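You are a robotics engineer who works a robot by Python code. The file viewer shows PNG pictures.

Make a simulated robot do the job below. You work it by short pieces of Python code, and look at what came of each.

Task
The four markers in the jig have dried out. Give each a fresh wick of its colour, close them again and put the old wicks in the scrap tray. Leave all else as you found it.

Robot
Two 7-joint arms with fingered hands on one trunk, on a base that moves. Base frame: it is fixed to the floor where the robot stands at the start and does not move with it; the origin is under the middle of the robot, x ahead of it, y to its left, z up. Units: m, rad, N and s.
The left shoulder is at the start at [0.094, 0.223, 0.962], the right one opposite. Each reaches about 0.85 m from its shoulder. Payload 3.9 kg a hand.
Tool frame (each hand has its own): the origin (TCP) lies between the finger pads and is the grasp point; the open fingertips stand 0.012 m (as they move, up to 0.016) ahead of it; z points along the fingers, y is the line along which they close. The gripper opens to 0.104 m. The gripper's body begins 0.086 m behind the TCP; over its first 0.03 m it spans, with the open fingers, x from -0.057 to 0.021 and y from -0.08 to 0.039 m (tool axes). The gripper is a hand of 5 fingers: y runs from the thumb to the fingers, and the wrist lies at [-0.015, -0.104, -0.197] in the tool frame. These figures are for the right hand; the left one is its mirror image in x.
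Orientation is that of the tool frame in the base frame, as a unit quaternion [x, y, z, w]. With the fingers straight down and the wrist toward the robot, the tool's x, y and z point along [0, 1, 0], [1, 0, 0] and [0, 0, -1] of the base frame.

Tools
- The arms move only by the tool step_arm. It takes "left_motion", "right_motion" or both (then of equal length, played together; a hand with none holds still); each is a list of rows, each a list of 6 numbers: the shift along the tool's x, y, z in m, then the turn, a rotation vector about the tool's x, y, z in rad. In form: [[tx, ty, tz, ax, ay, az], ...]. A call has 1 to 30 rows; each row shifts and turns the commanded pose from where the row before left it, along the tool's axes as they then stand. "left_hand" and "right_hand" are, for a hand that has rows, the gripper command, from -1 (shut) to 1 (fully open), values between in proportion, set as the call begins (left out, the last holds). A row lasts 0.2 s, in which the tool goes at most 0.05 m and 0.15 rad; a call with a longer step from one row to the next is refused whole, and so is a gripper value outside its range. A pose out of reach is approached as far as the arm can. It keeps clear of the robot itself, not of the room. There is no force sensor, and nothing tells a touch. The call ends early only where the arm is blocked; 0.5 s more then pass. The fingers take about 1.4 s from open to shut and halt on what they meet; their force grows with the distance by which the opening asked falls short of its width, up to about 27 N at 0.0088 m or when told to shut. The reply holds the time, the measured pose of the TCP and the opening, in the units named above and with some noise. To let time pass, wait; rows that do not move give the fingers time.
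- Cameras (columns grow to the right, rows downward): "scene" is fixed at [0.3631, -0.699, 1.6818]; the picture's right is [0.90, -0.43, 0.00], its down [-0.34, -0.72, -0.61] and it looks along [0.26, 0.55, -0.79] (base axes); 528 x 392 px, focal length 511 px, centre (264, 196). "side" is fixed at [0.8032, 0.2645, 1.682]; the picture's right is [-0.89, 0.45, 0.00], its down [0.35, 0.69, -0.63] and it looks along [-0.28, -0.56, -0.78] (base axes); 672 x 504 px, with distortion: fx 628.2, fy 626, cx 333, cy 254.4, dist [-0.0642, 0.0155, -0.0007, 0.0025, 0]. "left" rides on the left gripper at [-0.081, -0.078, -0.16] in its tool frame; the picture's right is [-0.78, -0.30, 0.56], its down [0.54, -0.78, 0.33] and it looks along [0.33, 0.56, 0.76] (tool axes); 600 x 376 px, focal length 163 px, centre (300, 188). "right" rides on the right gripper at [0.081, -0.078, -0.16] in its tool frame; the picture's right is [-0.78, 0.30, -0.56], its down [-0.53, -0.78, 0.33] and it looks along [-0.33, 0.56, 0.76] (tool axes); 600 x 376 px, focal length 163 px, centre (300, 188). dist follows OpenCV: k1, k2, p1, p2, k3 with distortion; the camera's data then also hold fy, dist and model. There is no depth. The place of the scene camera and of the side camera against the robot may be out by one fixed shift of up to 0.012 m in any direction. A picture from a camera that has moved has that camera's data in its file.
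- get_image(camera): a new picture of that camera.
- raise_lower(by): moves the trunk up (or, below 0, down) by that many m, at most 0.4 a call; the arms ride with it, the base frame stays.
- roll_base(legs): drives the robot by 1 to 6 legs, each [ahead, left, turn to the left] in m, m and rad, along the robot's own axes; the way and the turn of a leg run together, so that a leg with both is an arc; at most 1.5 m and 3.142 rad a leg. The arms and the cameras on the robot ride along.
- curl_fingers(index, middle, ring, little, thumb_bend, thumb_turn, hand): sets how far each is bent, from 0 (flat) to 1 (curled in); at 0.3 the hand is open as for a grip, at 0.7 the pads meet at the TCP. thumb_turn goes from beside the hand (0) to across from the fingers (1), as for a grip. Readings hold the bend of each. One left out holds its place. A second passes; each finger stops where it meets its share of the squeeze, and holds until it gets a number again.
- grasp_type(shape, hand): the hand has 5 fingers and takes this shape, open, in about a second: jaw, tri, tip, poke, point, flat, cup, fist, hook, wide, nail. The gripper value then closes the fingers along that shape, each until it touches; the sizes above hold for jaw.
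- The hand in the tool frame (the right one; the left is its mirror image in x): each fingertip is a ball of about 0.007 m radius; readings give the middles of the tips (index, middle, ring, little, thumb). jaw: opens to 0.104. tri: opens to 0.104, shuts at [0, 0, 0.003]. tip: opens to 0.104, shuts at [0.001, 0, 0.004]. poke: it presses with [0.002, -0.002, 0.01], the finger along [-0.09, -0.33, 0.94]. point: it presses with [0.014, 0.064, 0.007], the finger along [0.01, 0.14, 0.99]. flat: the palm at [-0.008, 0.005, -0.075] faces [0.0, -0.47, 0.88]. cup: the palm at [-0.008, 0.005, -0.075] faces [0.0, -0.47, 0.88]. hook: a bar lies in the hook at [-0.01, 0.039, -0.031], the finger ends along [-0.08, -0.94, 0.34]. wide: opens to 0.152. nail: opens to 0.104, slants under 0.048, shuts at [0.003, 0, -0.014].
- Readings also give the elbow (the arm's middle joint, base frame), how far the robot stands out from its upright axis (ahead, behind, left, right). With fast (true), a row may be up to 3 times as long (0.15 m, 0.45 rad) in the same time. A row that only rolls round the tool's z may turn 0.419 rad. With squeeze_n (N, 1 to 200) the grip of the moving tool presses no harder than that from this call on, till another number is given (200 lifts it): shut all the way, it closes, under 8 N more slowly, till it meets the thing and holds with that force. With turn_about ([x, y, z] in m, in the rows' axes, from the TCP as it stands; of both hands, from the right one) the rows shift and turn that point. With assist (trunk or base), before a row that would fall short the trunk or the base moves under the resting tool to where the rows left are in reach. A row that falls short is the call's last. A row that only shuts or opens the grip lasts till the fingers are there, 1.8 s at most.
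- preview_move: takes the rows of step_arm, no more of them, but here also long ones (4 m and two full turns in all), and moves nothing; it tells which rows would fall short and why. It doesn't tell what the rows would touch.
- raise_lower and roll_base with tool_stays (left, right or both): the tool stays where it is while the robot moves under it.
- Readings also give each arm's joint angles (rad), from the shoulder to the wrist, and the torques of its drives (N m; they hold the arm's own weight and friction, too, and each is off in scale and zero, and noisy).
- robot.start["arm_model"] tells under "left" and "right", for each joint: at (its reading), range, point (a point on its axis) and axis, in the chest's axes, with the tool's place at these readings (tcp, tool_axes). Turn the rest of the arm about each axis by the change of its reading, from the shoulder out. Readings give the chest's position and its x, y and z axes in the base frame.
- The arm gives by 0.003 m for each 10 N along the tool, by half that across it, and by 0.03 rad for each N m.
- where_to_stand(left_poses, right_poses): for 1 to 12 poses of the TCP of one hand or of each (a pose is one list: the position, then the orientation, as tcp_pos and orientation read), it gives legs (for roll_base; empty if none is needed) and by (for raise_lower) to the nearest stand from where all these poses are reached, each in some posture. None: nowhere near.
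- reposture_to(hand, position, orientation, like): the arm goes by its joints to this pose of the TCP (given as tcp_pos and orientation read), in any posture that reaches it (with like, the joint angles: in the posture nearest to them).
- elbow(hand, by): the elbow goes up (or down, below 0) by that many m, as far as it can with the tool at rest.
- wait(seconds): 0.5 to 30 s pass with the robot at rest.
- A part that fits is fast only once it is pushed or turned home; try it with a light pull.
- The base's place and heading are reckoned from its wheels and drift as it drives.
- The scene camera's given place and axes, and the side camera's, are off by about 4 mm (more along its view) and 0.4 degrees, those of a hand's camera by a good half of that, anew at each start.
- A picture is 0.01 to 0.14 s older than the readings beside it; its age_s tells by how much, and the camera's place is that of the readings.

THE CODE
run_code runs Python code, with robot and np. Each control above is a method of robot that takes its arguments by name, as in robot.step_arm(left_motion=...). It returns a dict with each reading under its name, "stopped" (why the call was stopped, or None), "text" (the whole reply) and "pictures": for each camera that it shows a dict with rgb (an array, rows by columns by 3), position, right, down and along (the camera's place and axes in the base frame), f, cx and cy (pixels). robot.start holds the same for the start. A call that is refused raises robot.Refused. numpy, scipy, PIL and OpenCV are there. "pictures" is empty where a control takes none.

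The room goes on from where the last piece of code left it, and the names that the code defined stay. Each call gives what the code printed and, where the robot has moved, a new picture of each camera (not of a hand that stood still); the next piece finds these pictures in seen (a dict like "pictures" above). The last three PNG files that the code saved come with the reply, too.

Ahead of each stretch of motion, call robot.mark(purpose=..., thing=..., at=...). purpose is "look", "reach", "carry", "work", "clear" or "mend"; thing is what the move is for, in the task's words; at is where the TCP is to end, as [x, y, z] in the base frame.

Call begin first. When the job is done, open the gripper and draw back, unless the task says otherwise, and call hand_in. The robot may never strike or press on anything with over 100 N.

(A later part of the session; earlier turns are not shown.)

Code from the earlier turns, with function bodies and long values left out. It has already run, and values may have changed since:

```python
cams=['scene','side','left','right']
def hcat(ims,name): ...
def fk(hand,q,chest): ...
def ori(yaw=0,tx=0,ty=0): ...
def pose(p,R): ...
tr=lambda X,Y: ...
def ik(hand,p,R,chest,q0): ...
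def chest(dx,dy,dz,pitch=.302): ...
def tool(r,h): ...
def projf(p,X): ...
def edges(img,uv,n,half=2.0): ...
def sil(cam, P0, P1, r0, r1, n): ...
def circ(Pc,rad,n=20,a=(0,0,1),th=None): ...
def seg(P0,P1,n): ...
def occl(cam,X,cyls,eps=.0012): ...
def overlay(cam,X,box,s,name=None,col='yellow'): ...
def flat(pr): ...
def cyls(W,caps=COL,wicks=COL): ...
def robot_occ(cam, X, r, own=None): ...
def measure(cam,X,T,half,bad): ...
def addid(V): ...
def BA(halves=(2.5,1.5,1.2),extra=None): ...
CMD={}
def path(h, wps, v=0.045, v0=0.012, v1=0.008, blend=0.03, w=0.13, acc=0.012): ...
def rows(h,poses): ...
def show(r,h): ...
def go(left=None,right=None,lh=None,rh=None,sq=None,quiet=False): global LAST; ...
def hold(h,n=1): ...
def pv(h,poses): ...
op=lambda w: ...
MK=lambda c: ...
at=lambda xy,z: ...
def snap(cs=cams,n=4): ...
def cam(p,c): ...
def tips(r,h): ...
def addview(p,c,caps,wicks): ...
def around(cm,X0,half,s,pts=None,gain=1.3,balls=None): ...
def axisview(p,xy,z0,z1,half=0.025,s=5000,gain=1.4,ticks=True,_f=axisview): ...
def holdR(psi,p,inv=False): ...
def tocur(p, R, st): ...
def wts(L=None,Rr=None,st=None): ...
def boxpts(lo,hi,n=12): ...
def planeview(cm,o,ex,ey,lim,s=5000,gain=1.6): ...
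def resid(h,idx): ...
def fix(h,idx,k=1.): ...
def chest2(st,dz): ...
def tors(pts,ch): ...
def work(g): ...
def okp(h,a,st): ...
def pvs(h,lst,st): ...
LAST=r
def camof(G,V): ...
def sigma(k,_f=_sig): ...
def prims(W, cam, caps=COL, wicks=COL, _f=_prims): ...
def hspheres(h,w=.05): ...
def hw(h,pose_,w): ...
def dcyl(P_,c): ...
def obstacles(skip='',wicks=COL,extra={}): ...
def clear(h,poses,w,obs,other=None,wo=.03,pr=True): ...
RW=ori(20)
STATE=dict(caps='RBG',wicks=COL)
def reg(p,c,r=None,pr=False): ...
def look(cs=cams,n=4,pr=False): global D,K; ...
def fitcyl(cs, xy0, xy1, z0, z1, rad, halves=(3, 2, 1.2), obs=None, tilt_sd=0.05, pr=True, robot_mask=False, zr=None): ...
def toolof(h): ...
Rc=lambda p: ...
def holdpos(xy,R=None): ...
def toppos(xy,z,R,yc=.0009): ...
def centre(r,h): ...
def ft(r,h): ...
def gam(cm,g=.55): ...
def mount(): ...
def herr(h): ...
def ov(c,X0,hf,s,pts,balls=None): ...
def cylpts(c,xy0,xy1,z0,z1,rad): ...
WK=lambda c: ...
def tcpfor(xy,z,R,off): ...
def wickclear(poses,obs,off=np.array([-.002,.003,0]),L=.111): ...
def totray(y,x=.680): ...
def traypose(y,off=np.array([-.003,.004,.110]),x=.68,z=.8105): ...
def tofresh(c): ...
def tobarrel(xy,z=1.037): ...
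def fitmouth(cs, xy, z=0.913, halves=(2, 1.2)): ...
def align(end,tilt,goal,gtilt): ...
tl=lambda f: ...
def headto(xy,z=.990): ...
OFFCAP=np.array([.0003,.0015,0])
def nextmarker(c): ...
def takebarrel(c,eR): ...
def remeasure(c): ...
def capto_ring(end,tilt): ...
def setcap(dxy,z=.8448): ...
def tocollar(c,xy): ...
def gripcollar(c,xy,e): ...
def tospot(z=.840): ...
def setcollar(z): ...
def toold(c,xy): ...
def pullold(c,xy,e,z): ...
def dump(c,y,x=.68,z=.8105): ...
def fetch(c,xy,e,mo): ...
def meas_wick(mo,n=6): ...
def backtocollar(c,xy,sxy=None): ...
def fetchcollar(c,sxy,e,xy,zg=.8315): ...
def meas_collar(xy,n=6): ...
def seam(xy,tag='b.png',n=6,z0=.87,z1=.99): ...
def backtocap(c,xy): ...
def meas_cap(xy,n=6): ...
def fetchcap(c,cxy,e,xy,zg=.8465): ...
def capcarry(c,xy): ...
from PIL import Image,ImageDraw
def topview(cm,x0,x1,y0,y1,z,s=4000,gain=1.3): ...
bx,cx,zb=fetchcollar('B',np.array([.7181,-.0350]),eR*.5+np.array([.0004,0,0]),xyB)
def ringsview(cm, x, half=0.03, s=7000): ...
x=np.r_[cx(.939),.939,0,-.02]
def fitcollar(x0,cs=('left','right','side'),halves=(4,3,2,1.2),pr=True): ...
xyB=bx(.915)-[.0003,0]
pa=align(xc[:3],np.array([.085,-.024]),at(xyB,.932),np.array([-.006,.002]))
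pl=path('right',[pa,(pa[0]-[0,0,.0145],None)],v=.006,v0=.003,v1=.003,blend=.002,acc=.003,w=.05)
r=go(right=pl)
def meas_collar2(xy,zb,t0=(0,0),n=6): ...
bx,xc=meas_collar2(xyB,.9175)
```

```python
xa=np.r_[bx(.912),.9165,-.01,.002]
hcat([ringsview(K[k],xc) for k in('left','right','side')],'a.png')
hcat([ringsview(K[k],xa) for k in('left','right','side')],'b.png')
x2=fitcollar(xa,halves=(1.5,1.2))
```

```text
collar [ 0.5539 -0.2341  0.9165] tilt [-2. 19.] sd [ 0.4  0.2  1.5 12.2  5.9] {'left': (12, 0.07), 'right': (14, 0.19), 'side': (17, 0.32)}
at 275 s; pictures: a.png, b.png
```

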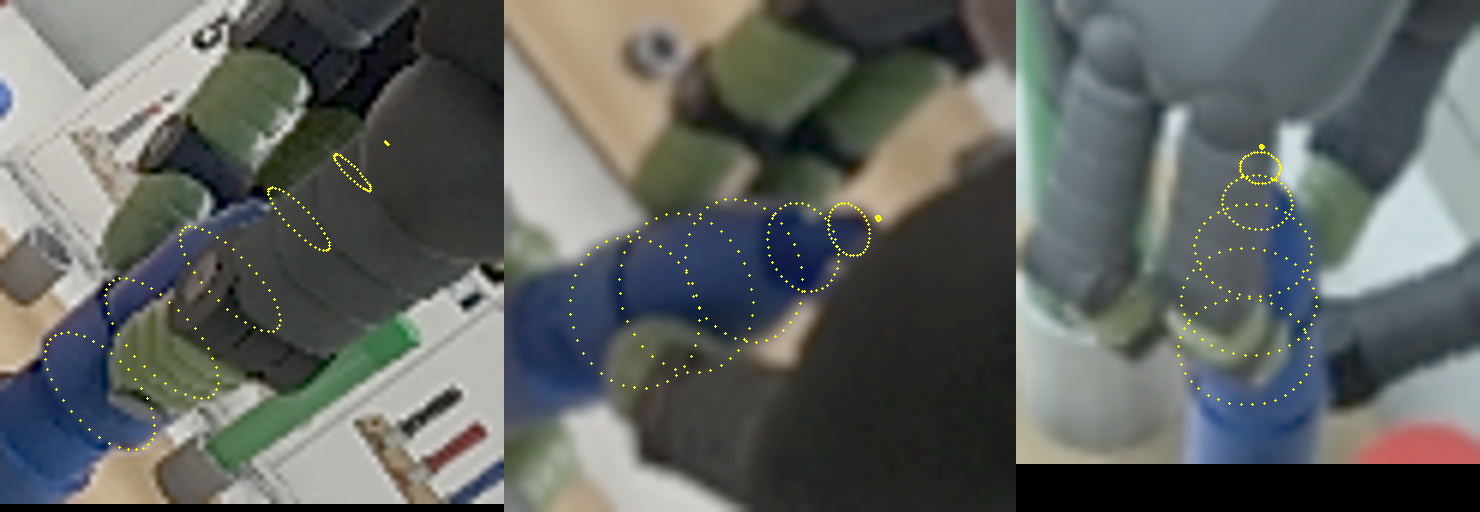

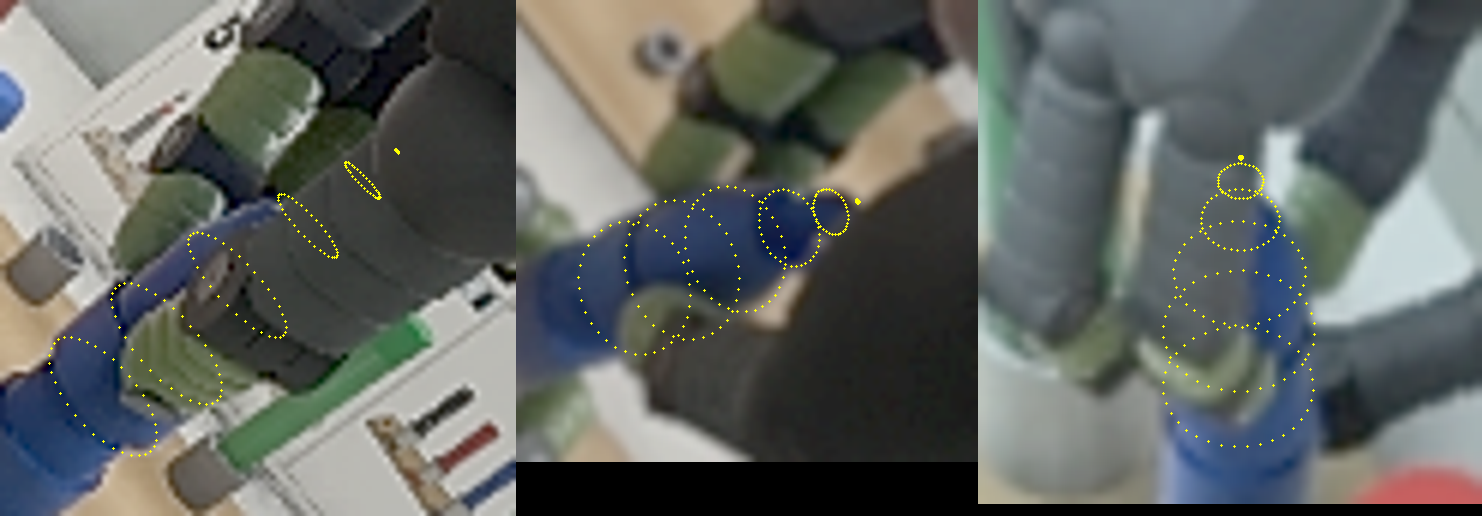

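```python
xyB=bx(.912)
pa=align(x2[:3],np.array([-.004,.012]),at(xyB-[.0002,.0001],.916),np.array([-.006,.002]));print(pa[0],CMD['right'][0])
robot.mark(purpose="work",thing="collar of the blue marker, pressed home",at=at(pa[0],.922).tolist())
r=go(right=path('right',[pa,(at(pa[0],.9325),None)],v=.003,v0=.002,v1=.002,blend=.0005,acc=.002));ft(r,'right')
e=seam(xyB)
```

```text
[ 0.5508 -0.2342  0.9438] [ 0.5506 -0.2341  0.9443]
right t 276.4 tcp [ 0.5508 -0.2348  0.933 ] err mm [ 0.  -0.6  0.5] rot mrad [ 3.  1. -3.] w 0.016 stopped None
right tips mm [[9.0, 11.4, 3.2], [-8.8, 15.2, 4.1], [0.0, -16.2, 3.1]] w 0.016 circle (array([-2.7, -0. ]), 16.4) tq [13.74, -0.58, 5.41, 0.73, -1.39, 0.16, 0.05]
 cam-based right err mm [-0.   0.1 -0.8] rot [ 4.  -0.4 -0.8]
at 276 s; pictures: scene, right, side, b.png
```

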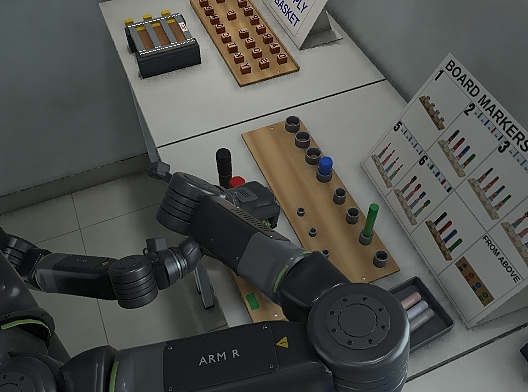

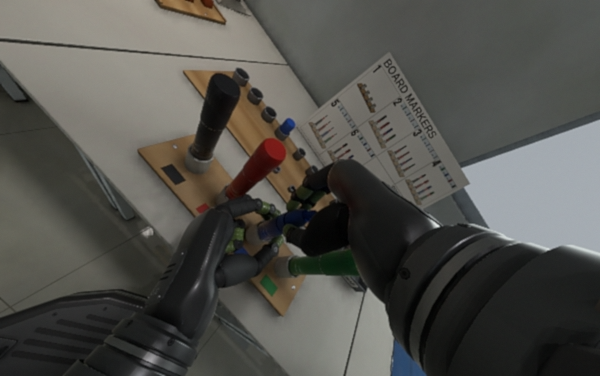

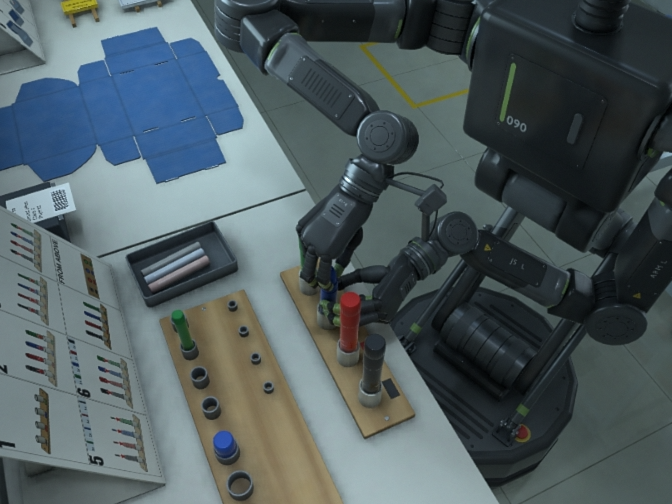

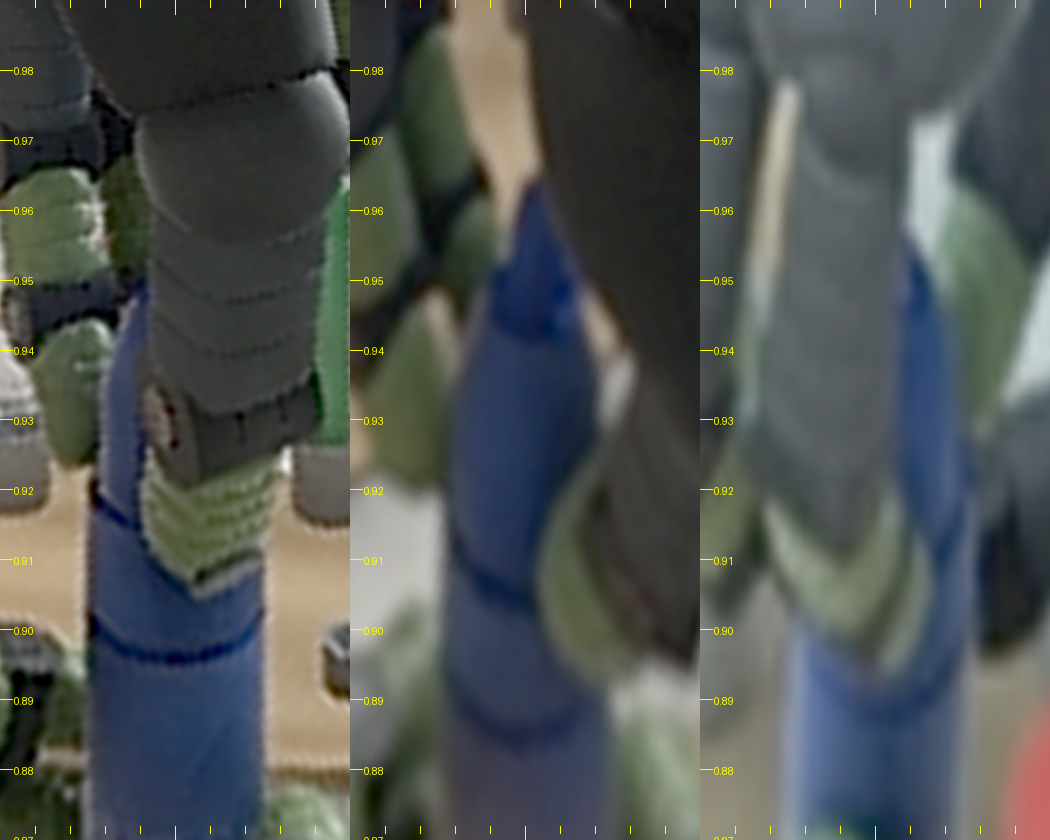

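```python
r=go(right=hold('right'),rh=op(.0075));ft(r,'right')
pseat=CMD['right'][0].copy()
r=go(right=path('right',[(pseat+[-.0012,-.0005,-.0112],None)],v=.002,v0=.002,v1=.002));ft(r,'right')
e=seam(xyB)
```

```text
right t 277.2 tcp [ 0.5507 -0.2348  0.9332] err mm [-0.1 -0.6  0.7] rot mrad [ 3.  1. -3.] w 0.0148 stopped None
right tips mm [[9.2, 10.9, 2.9], [-9.9, 13.9, 3.2], [0.2, -14.9, 2.7]] w 0.0148 circle (array([-2.2,  0.4]), 15.5) tq [14.31, -0.64, 5.47, 0.34, -1.34, 0.23, -0.04]
right t 278.9 tcp [ 0.55   -0.2316  0.9297] err mm [0.4 3.1 8.4] rot mrad [  7. -14.  -2.] w 0.0139 stopped None
right tips mm [[8.4, 11.1, 2.9], [-10.8, 15.2, 3.7], [-1.2, -13.9, 2.0]] w 0.0139 circle (array([-3.7,  1.4]), 15.5) tq [7.81, -0.93, 1.1, 0.97, 1.52, 0.04, -0.14]
 cam-based right err mm [1.1 2.4 7.2] rot [  9.1 -15.4  -2. ]
at 279 s; pictures: scene, right, side, b.png
```

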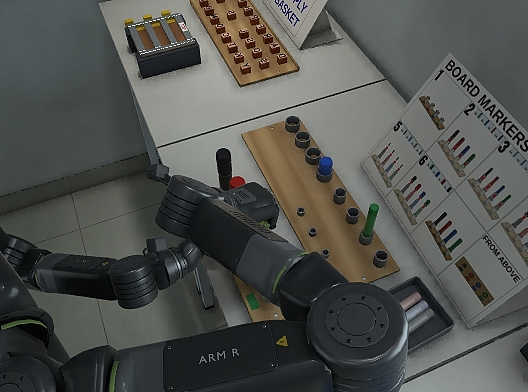

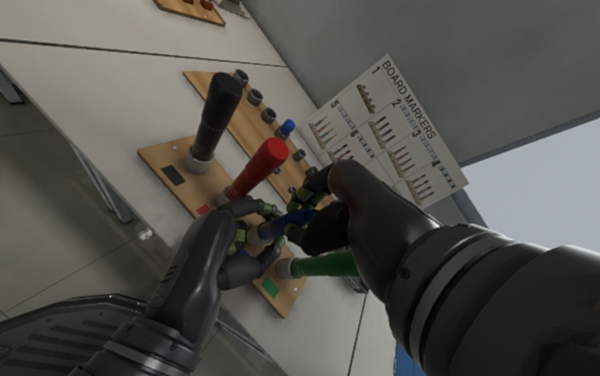

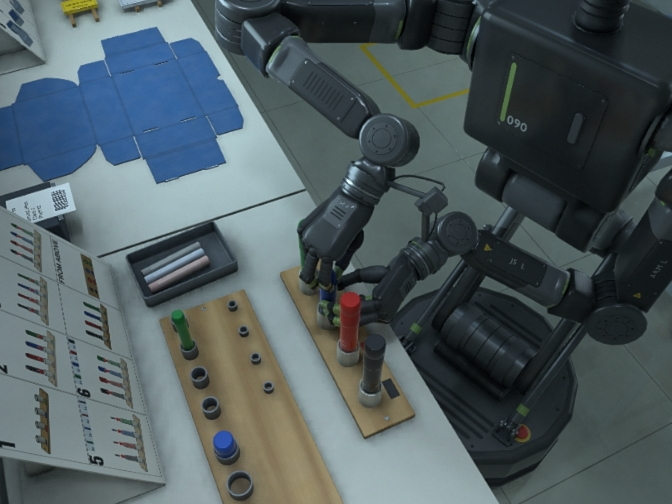

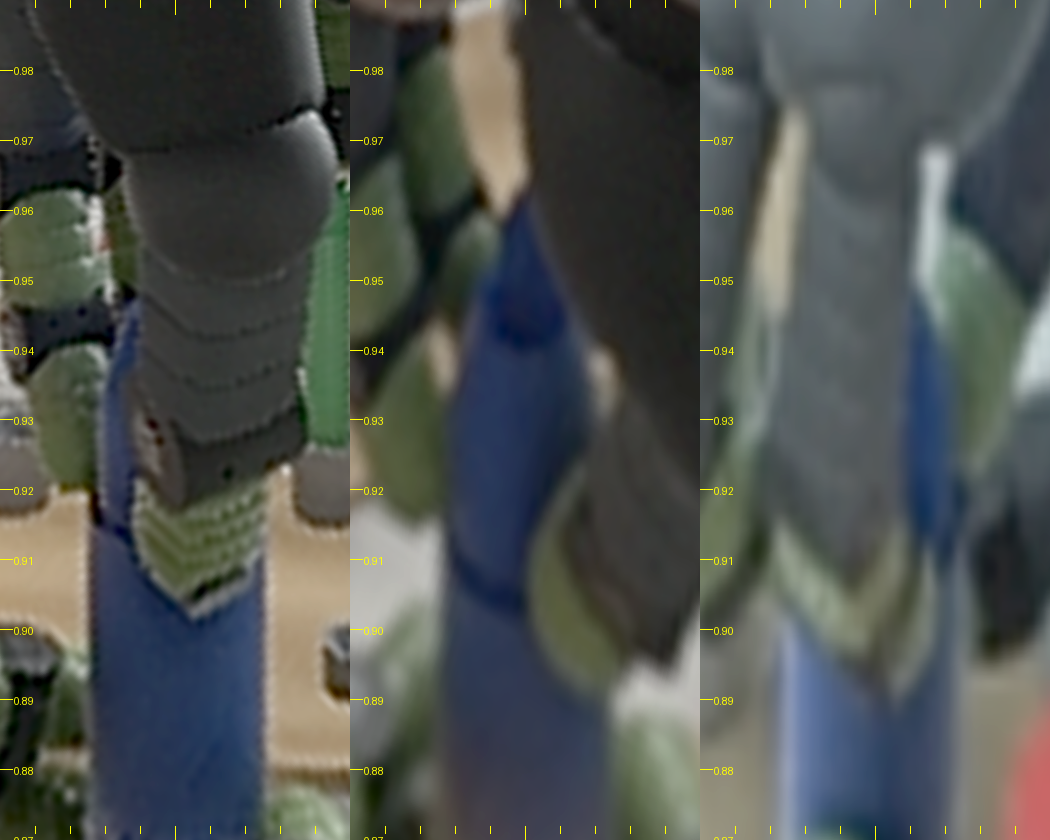

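```python
robot.mark(purpose="work",thing="collar of the blue marker, light pull to check",at=at(pseat,.934).tolist())
r=go(right=path('right',[(at(pseat,.9342),None)],v=.003,v0=.003,v1=.0015,acc=.002));ft(r,'right')
e=seam(xyB);herr('left')
```

```text
right t 280.5 tcp [ 0.5514 -0.2335  0.9339] err mm [ 0.6  0.7 -0.3] rot mrad [ 4. -1.  0.] w 0.0132 stopped None
right tips mm [[9.0, 10.9, 3.3], [-8.9, 14.5, 4.0], [-1.3, -14.8, 3.0]] w 0.0132 circle (array([-2.4,  0.6]), 15.4) tq [15.45, -0.25, 6.39, 0.33, -1.81, 0.22, 0.0]
 cam-based right err mm [-0.   0.7 -1.4] rot [ 3.9 -1.   0.1]
 cam-based left err mm [ 1.5  1.3 -0. ] rot [ 2.9 -8.  -2.8]
at 280 s; pictures: scene, right, side, b.png
```

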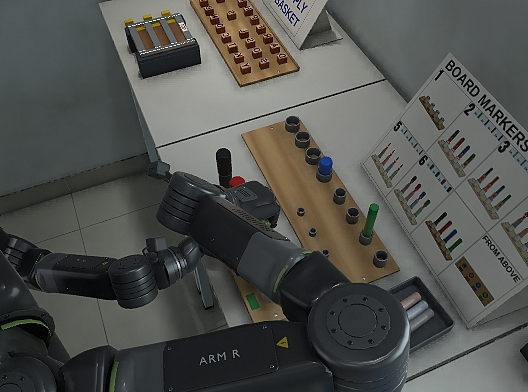

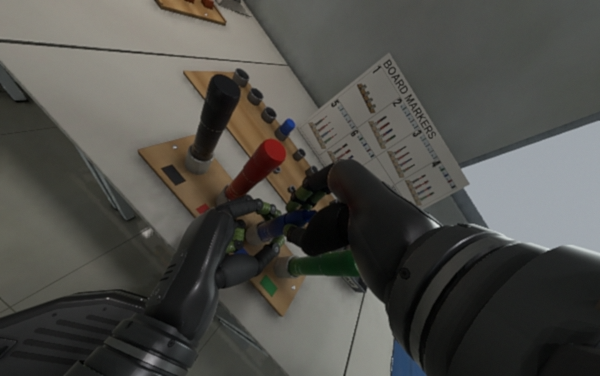

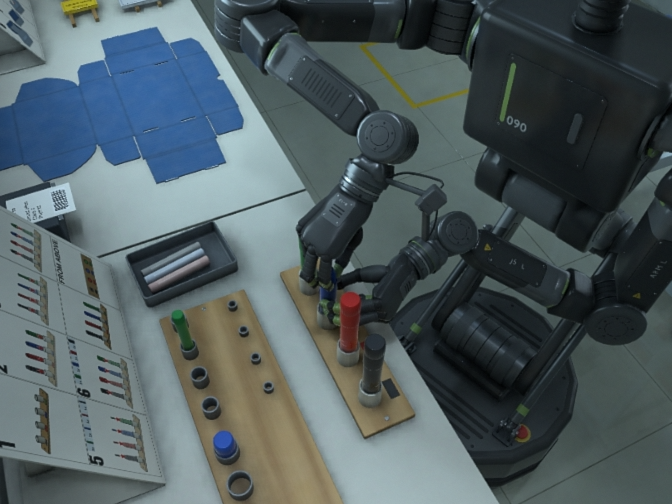

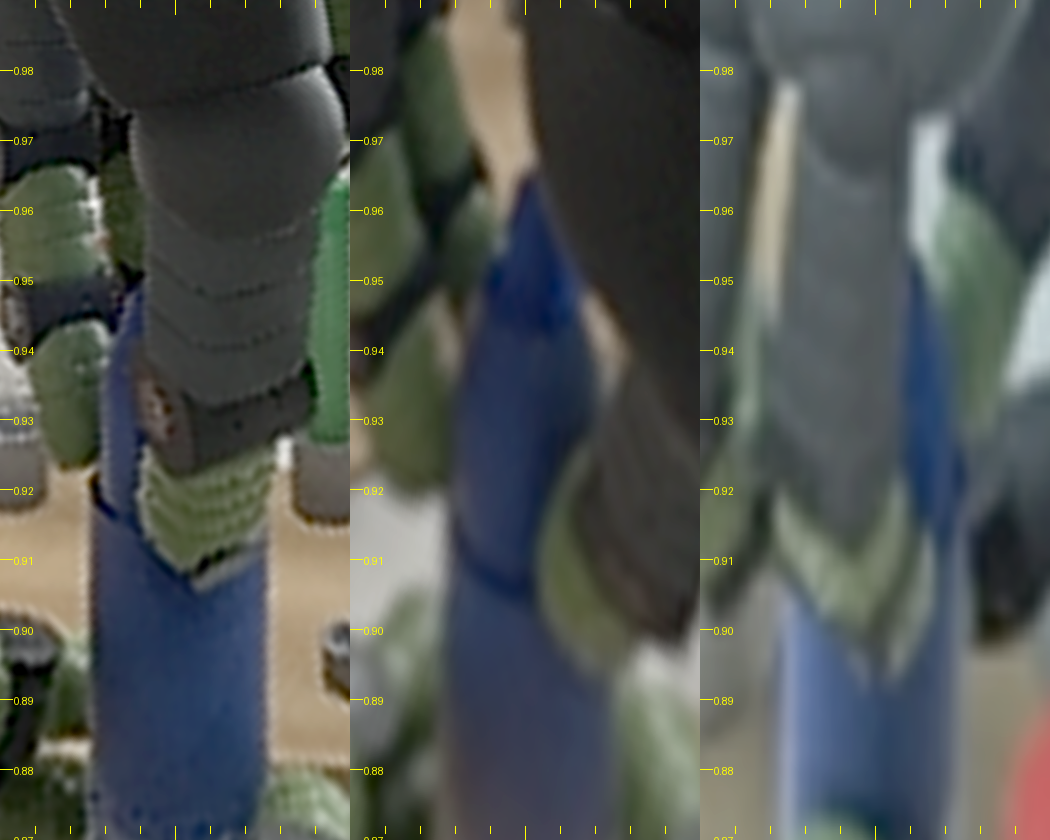

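```python
cx,eR=backtocap('B',xyB)
```

```text
right t 282.4 tcp [ 0.5509 -0.2334  0.9347] err mm [0.1 0.8 0.5] rot mrad [ 4. -1.  0.] w 0.0446 stopped None
right 12 rows; clearance mm [('old', 12, 0), ('markerG', 22, 0), ('markerR', 37, 0), ('hand', 39, 0)]
right t 285.5 tcp [ 0.781  -0.1008  0.8815] err mm [-0.4 -0.3  1.5] rot mrad [ 0.  0. -1.] w 0.0446 stopped None
 cam-based right err mm [ 0.5  0.7 -0.3] rot [ 2.6  3.5 -2. ]
axis z0.838 [ 0.7831 -0.0991] z0.856 [ 0.783  -0.0992] r 0.0136 tilt mrad [-5. -6.] sd [0.3 0.3 0.3 0.3] {'right': (19, 0.06), 'side': (12, 0.1), 'scene': (0, None)}
at 286 s; pictures: scene, right, side, a.png, b.png
```

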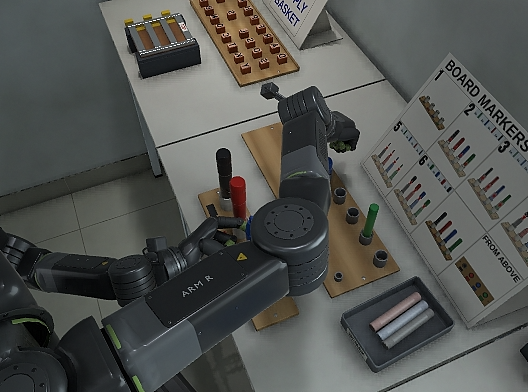

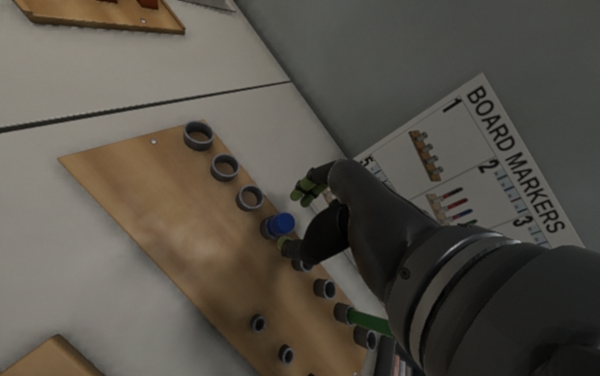

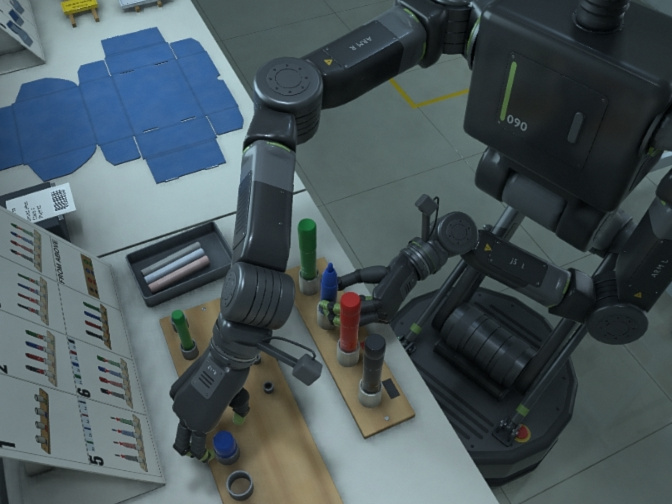

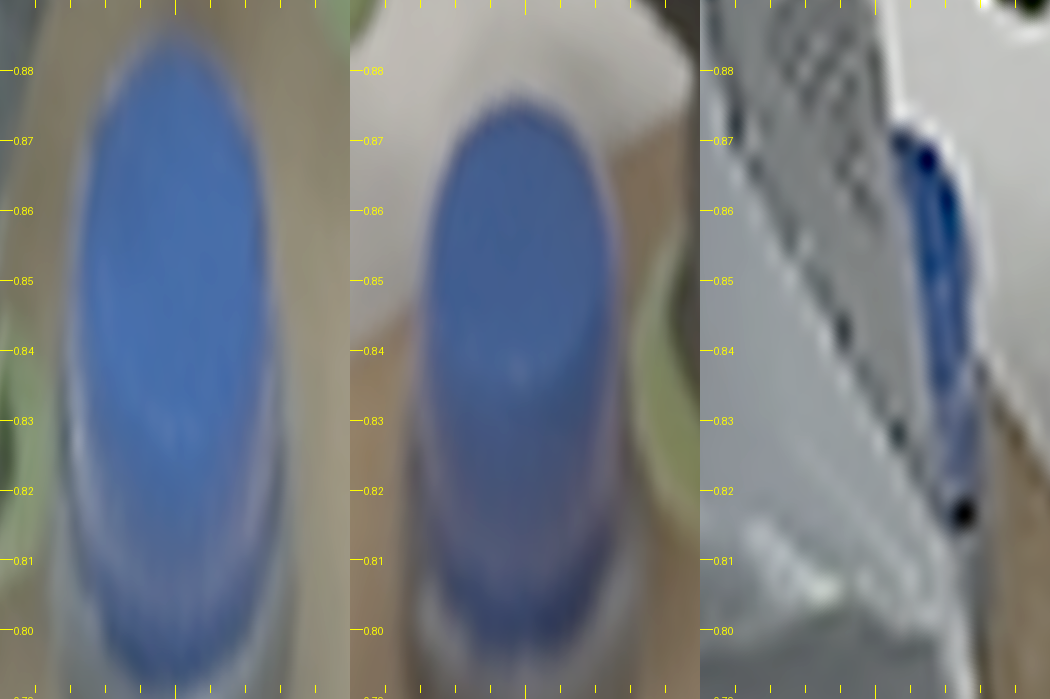

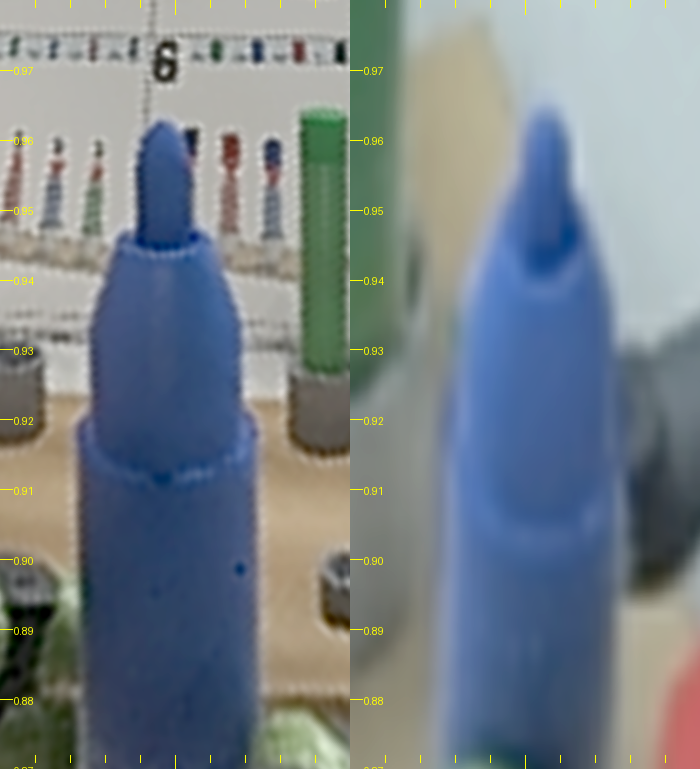

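```python
xyB=np.array([.5532,-.2329])
bx,cx,zb=fetchcap('B',cx(.85),eR,xyB)
```

```text
right t 286.7 tcp [ 0.7804 -0.0997  0.8467] err mm [-0.8  1.   0.2] rot mrad [ 0.  0. -1.] w 0.0446 stopped None
right t 288.6 tcp [ 0.7807 -0.1023  0.847 ] err mm [-0.5 -1.6  0.5] rot mrad [ 0.  0. -1.] w 0.0223 stopped None
right tips mm [[9.2, 16.1, 3.3], [-8.4, 18.3, 4.5], [-0.5, -18.1, 1.9]] w 0.0223 circle (array([-1.7,  0.7]), 18.8) tq [20.86, -0.49, 4.68, 0.36, -0.67, -0.44, -0.03]
right 14 rows; clearance mm [('table', 35, 0), ('old', 39, 13), ('markerR', 54, 13), ('markerG', 62, 13)]
  wick clearance [('old', 4, 13), ('markerR', 51, 10), ('markerG', 54, 13)]
right t 292.8 tcp [ 0.5508 -0.2336  1.0141] err mm [-0.3  0.1  1.1] rot mrad [ 0.  0. -1.] w 0.0214 stopped None
right tips mm [[8.1, 16.7, 4.3], [-8.4, 18.3, 4.5], [0.1, -18.3, 2.6]] w 0.0214 circle (array([-1.8,  0.5]), 18.9) tq [13.38, -2.34, 5.69, -0.51, -1.1, -0.12, 0.0]
 cam-based right err mm [0.6 0.2 0.9] rot [ 2.   2.  -1.7]
axis z0.885 [ 0.554  -0.2333] z0.915 [ 0.5535 -0.233 ] r 0.0126 tilt mrad [-17.  12.] sd [0.3 0.2 0.3 0.2] {'left': (24, 0.1), 'right': (20, 0.15), 'side': (23, 0.45)}
axis z0.974 [ 0.5533 -0.2328] z1.014 [ 0.5534 -0.233 ] r 0.0138 tilt mrad [ 4. -3.] sd [0.3 0.1 0.4 0.3] {'left': (24, 0.12), 'right': (13, 0.17), 'side': (18, 0.08)}
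bottom z~0.9724 off mm [-0.1  0. ] tool says [ 0.5529 -0.2326  0.9724]
at 293 s; pictures: scene, right, side, b.png
```

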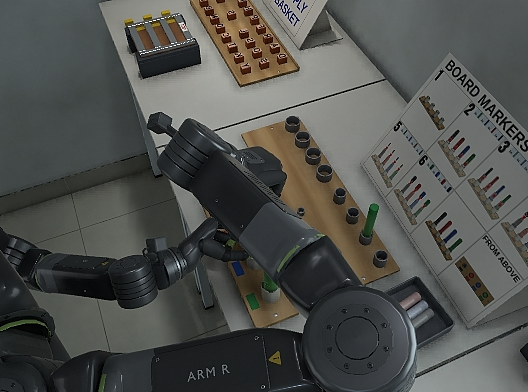

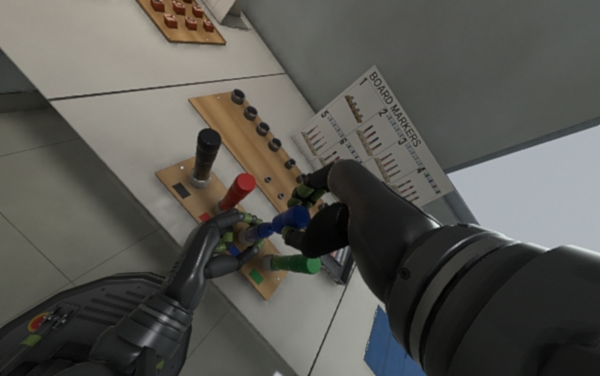

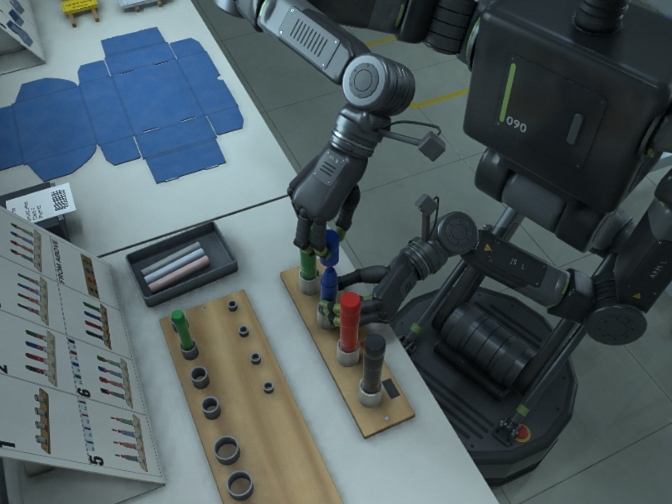

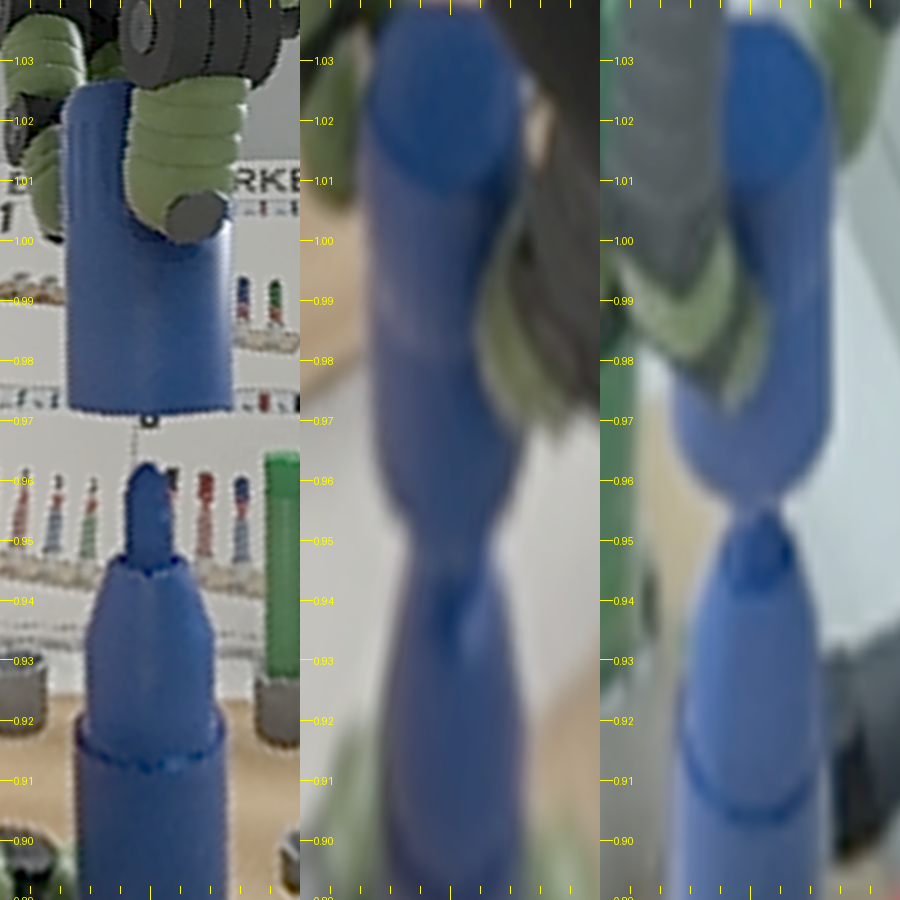

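```python
p0=CMD['right'][0]+np.array([-.0006,0,0])
robot.mark(purpose="work",thing="cap of the blue marker, pressed home",at=at(p0,.954).tolist())
r=go(right=path('right',[(at(p0,.9615),None)],v=.012,v0=.005,v1=.002,acc=.003));ft(r,'right')
e=seam(xyB,tag='a.png',z0=.88,z1=1.0,n=4)
if e[2]<.0015:
    pseat=CMD['right'][0].copy()
    r=go(right=hold('right'),rh=op(.0143));ft(r,'right')
    r=go(right=path('right',[(pseat+[-.0008,-.0005,-.008],None)],v=.002,v0=.002,v1=.002));ft(r,'right')
    e=seam(xyB,z0=.88,z1=1.0)
```

```text
right t 294.7 tcp [ 0.5503 -0.2332  0.9626] err mm [-0.2  0.5  1.1] rot mrad [ 0.  0. -1.] w 0.0212 stopped None
right tips mm [[8.2, 15.4, 2.8], [-8.4, 18.3, 4.5], [0.1, -18.3, 2.6]] w 0.0212 circle (array([-3. ,  0.3]), 18.8) tq [14.08, -0.97, 5.62, 0.23, -0.96, 0.0, 0.01]
 cam-based right err mm [0.  0.6 0.1] rot [ 1.9  0.6 -2.3]
right t 295.5 tcp [ 0.5504 -0.2333  0.9627] err mm [-0.1  0.4  1.2] rot mrad [ 0.  0. -1.] w 0.0198 stopped None
right tips mm [[9.1, 14.8, 2.9], [-8.0, 16.5, 4.2], [-1.4, -18.1, 3.6]] w 0.0198 circle (array([-1. , -0.1]), 18.0) tq [13.69, -1.49, 5.67, 0.21, -1.05, -0.08, 0.0]
right t 296.9 tcp [ 0.5487 -0.2339  0.961 ] err mm [-1.   0.3  7.5] rot mrad [ 7. -7. -4.] w 0.0199 stopped None
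right tips mm [[8.3, 15.6, 3.0], [-9.5, 16.3, 2.8], [-0.1, -18.5, 3.1]] w 0.0199 circle (array([-1.2, -0.1]), 18.4) tq [9.82, -2.18, 2.75, 0.87, 0.38, -0.08, -0.03]
 cam-based right err mm [0.5 1.8 5.1] rot [ 6.  -4.3 -2.8]
at 297 s; pictures: scene, right, side, a.png, b.png
```

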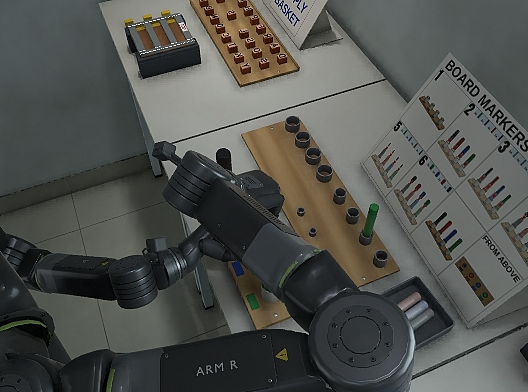

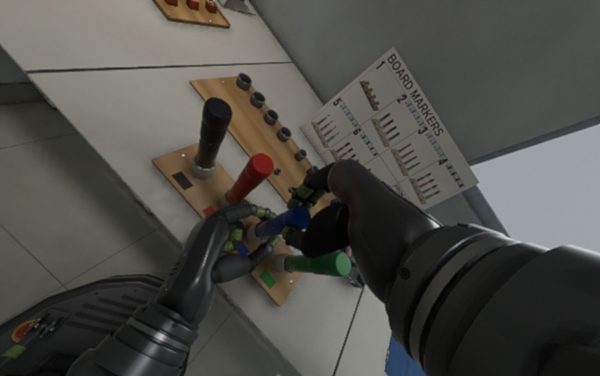

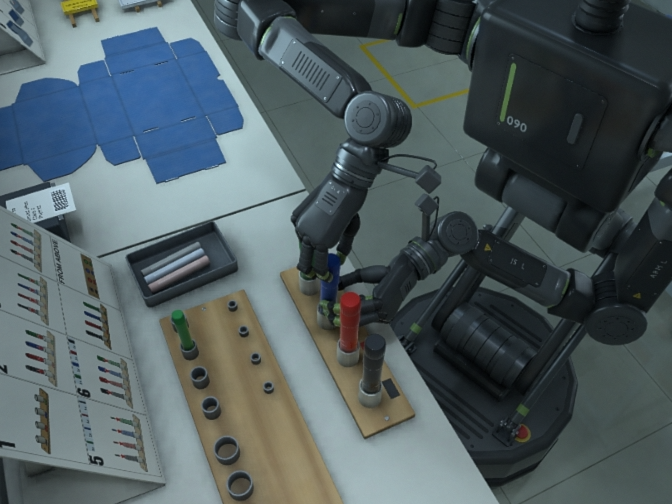

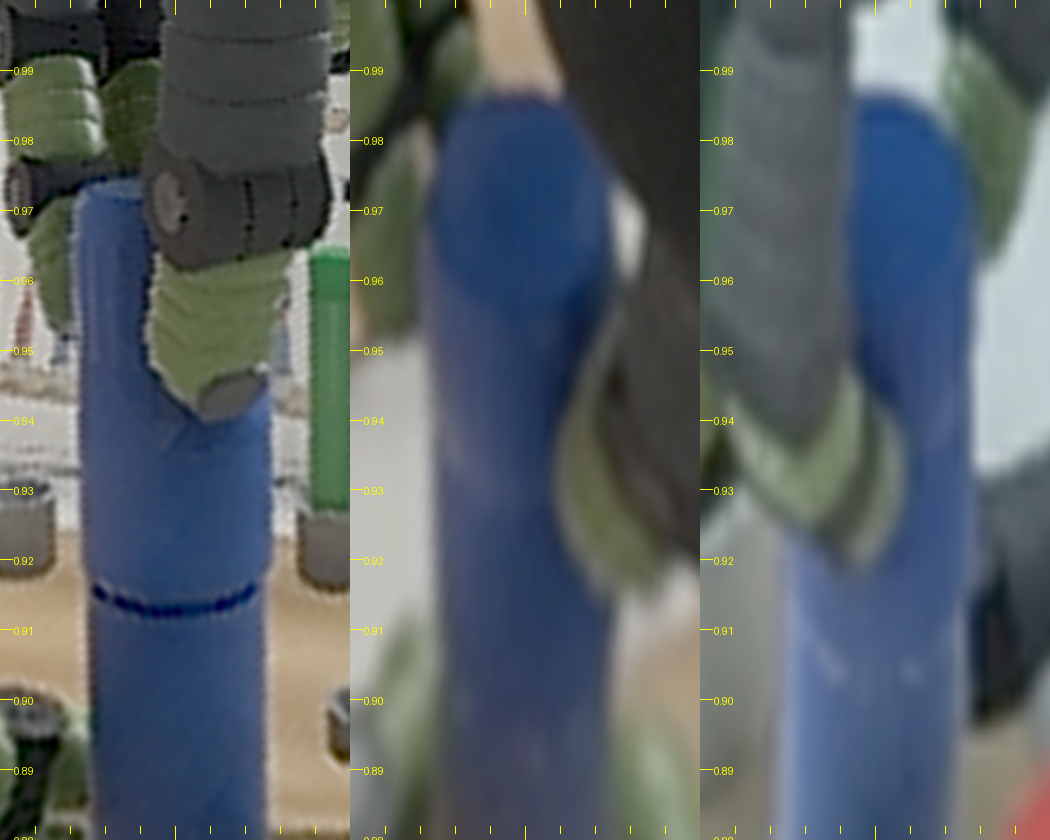

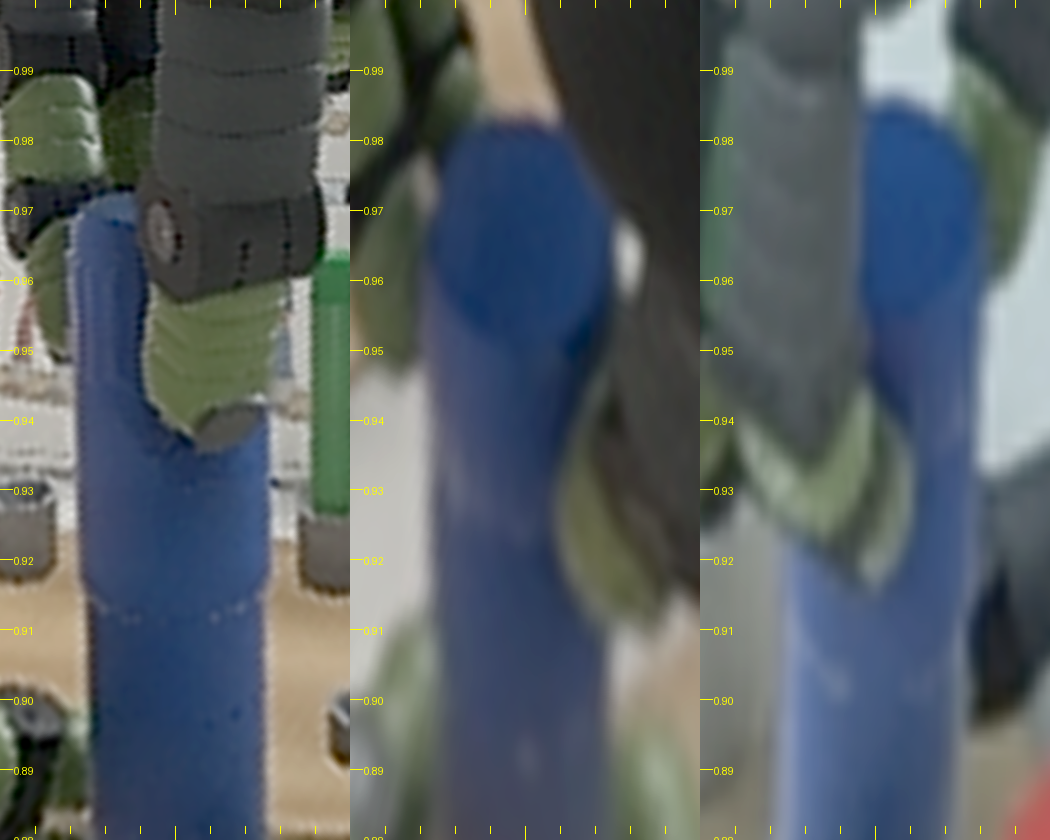

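```python
robot.mark(purpose="work",thing="cap of the blue marker, light pull to check",at=at(pseat,.9618).tolist())
r=go(right=path('right',[(at(pseat,.9620),None)],v=.003,v0=.003,v1=.0015));ft(r,'right')
e=seam(xyB,z0=.88,z1=1.0);herr('left')
```

```text
right t 298.0 tcp [ 0.5505 -0.2327  0.9611] err mm [ 0.   1.  -0.9] rot mrad [ 2. -1. -1.] w 0.0201 stopped None
right tips mm [[8.3, 15.6, 3.0], [-8.3, 16.7, 3.9], [-0.1, -18.5, 3.1]] w 0.0201 circle (array([-1.1, -0.2]), 18.4) tq [15.17, -0.85, 6.51, 0.12, -1.27, -0.07, -0.01]
 cam-based right err mm [ 0.   0.7 -1.1] rot [ 2.4  1.8 -1.9]
 cam-based left err mm [ 1.2  1.6 -0.6] rot [ 2.7 -5.2 -2. ]
at 298 s; pictures: scene, side, b.png
```

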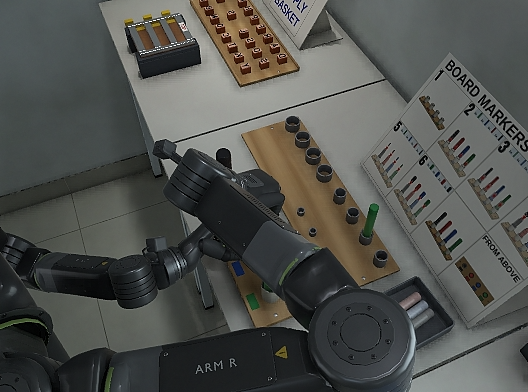

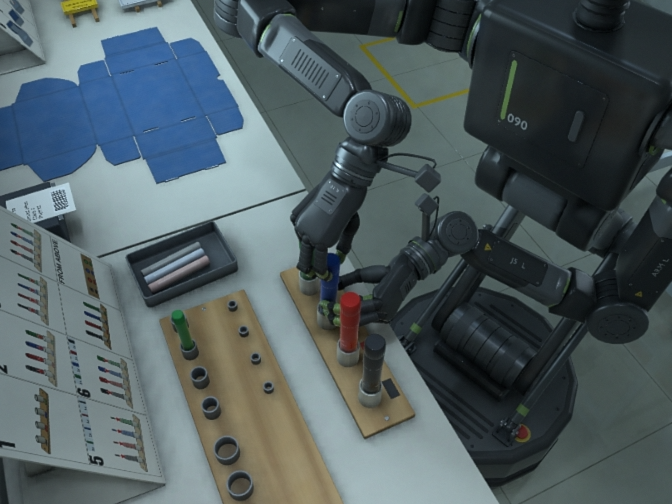

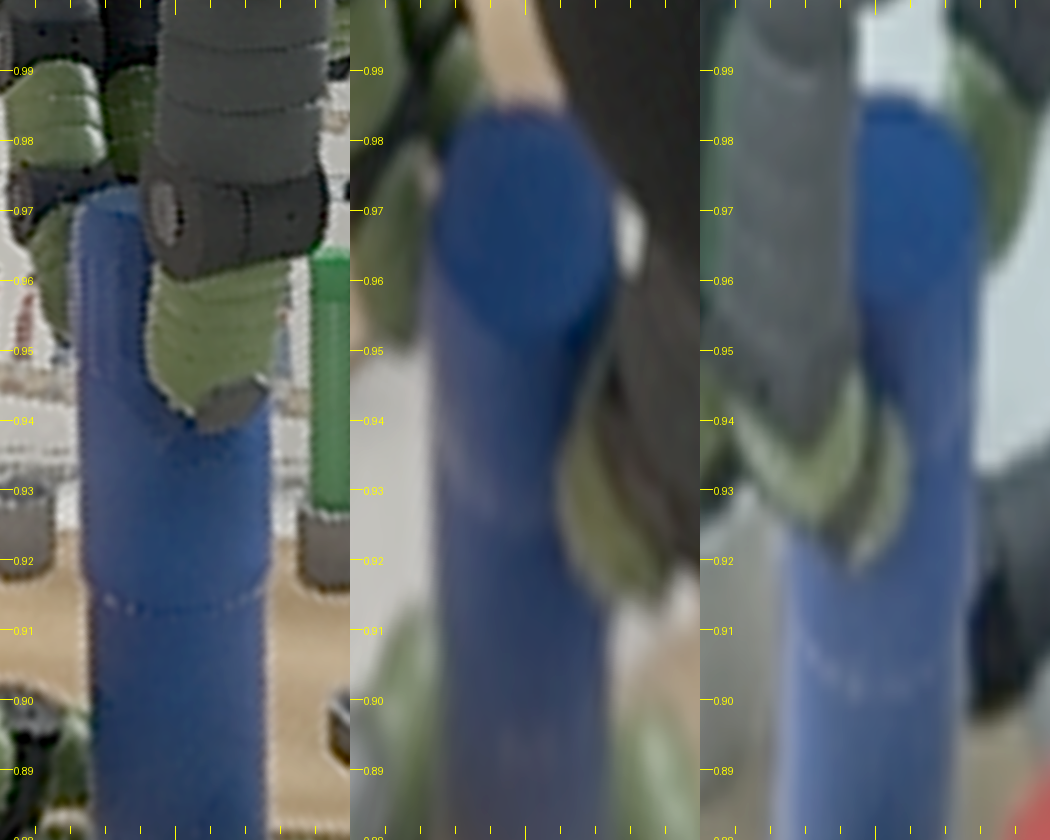

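```python
HOLD0=np.array([-.0028,-.0025,.8769])
robot.mark(purpose="clear",thing="blue marker",at=at(CMD['right'][0],1.0).tolist())
r=go(left=hold('left'),right=hold('right'),lh=op(.038),rh=op(.044))
a,b=nextmarker('G')
pv('left',a);pv('right',b)
robot.mark(purpose="reach",thing="green marker: barrel with the left hand, cap with the right",at=tcpfor(MK('G'),.96,RW,OFFCAP).tolist())
r=go(left=a,right=b)
look(n=6);eR=herr('right');eL=herr('left')
axB=fitcyl(cams,MK('B'),MK('B'),.92,.965,.0137,robot_mask=True,tilt_sd=.01)
axG=fitcyl(cams,MK('G'),MK('G'),.92,.965,.0137,robot_mask=True,tilt_sd=.01)
hcat([axisview(gam(K['left']),MK(c),.83,.99,half=.025,s=5000,gain=1.2) for c in 'KRBG'],'b.png')
```

```text
left t 299.8 tcp [ 0.5509 -0.2379  0.8772] err mm [-1.5 -1.9  0.3] rot mrad [-2. -5. -1.] w 0.038 stopped None
right t 299.8 tcp [ 0.5492 -0.2336  0.9634] err mm [-1.3  0.1  1.4] rot mrad [ 2. -1. -1.] w 0.0439 stopped None
left 8 rows; clearance mm [('markerB', 2, 0), ('markerG', 9, 7), ('markerR', 11, 0), ('sleeveB', 15, 0)]
right 7 rows; clearance mm [('markerB', 4, 0), ('markerG', 16, 6), ('markerR', 38, 0), ('hand', 68, 0)]
every row is in reach
left fingertips at the last pose, as now bent (base frame): [[0.546, -0.279, 0.884], [0.543, -0.274, 0.868], [0.471, -0.277, 0.867], [0.463, -0.274, 0.858], [0.518, -0.324, 0.876]]
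every row is in reach
right fingertips at the last pose, as now bent (base frame): [[0.576, -0.292, 0.988], [0.581, -0.308, 0.988], [0.554, -0.336, 1.048], [0.557, -0.346, 1.055], [0.523, -0.32, 0.989]]
left t 302.1 tcp [ 0.5271 -0.2992  0.8777] err mm [-0.7  0.3  0.8] rot mrad [ 0. -6. -1.] w 0.0377 stopped None
right t 302.1 tcp [ 0.5487 -0.3101  0.9932] err mm [-3.3  0.2  1.2] rot mrad [ 2. -1. -1.] w 0.0439 stopped None
 cam-based right err mm [-1.6  0.7  0.1] rot [ 0.8  1.3 -2.9]
 cam-based left err mm [ 0.2  1.8 -0.3] rot [ 3.9 -6.6 -1.2]
axis z0.920 [ 0.5569 -0.2336] z0.965 [ 0.5567 -0.2336] r 0.0138 tilt mrad [-5.  1.] sd [0.3 0.2 0.4 0.2] {'scene': (0, None), 'side': (21, 0.43), 'left': (23, 0.1), 'right': (24, 0.16)}
axis z0.920 [ 0.5528 -0.3087] z0.965 [ 0.5526 -0.3088] r 0.0135 tilt mrad [-5. -1.] sd [0.2 0.2 0.3 0.2] {'scene': (0, None), 'side': (18, 0.05), 'left': (24, 0.23), 'right': (24, 0.12)}
at 302 s; pictures: scene, right, left, side, b.png
```

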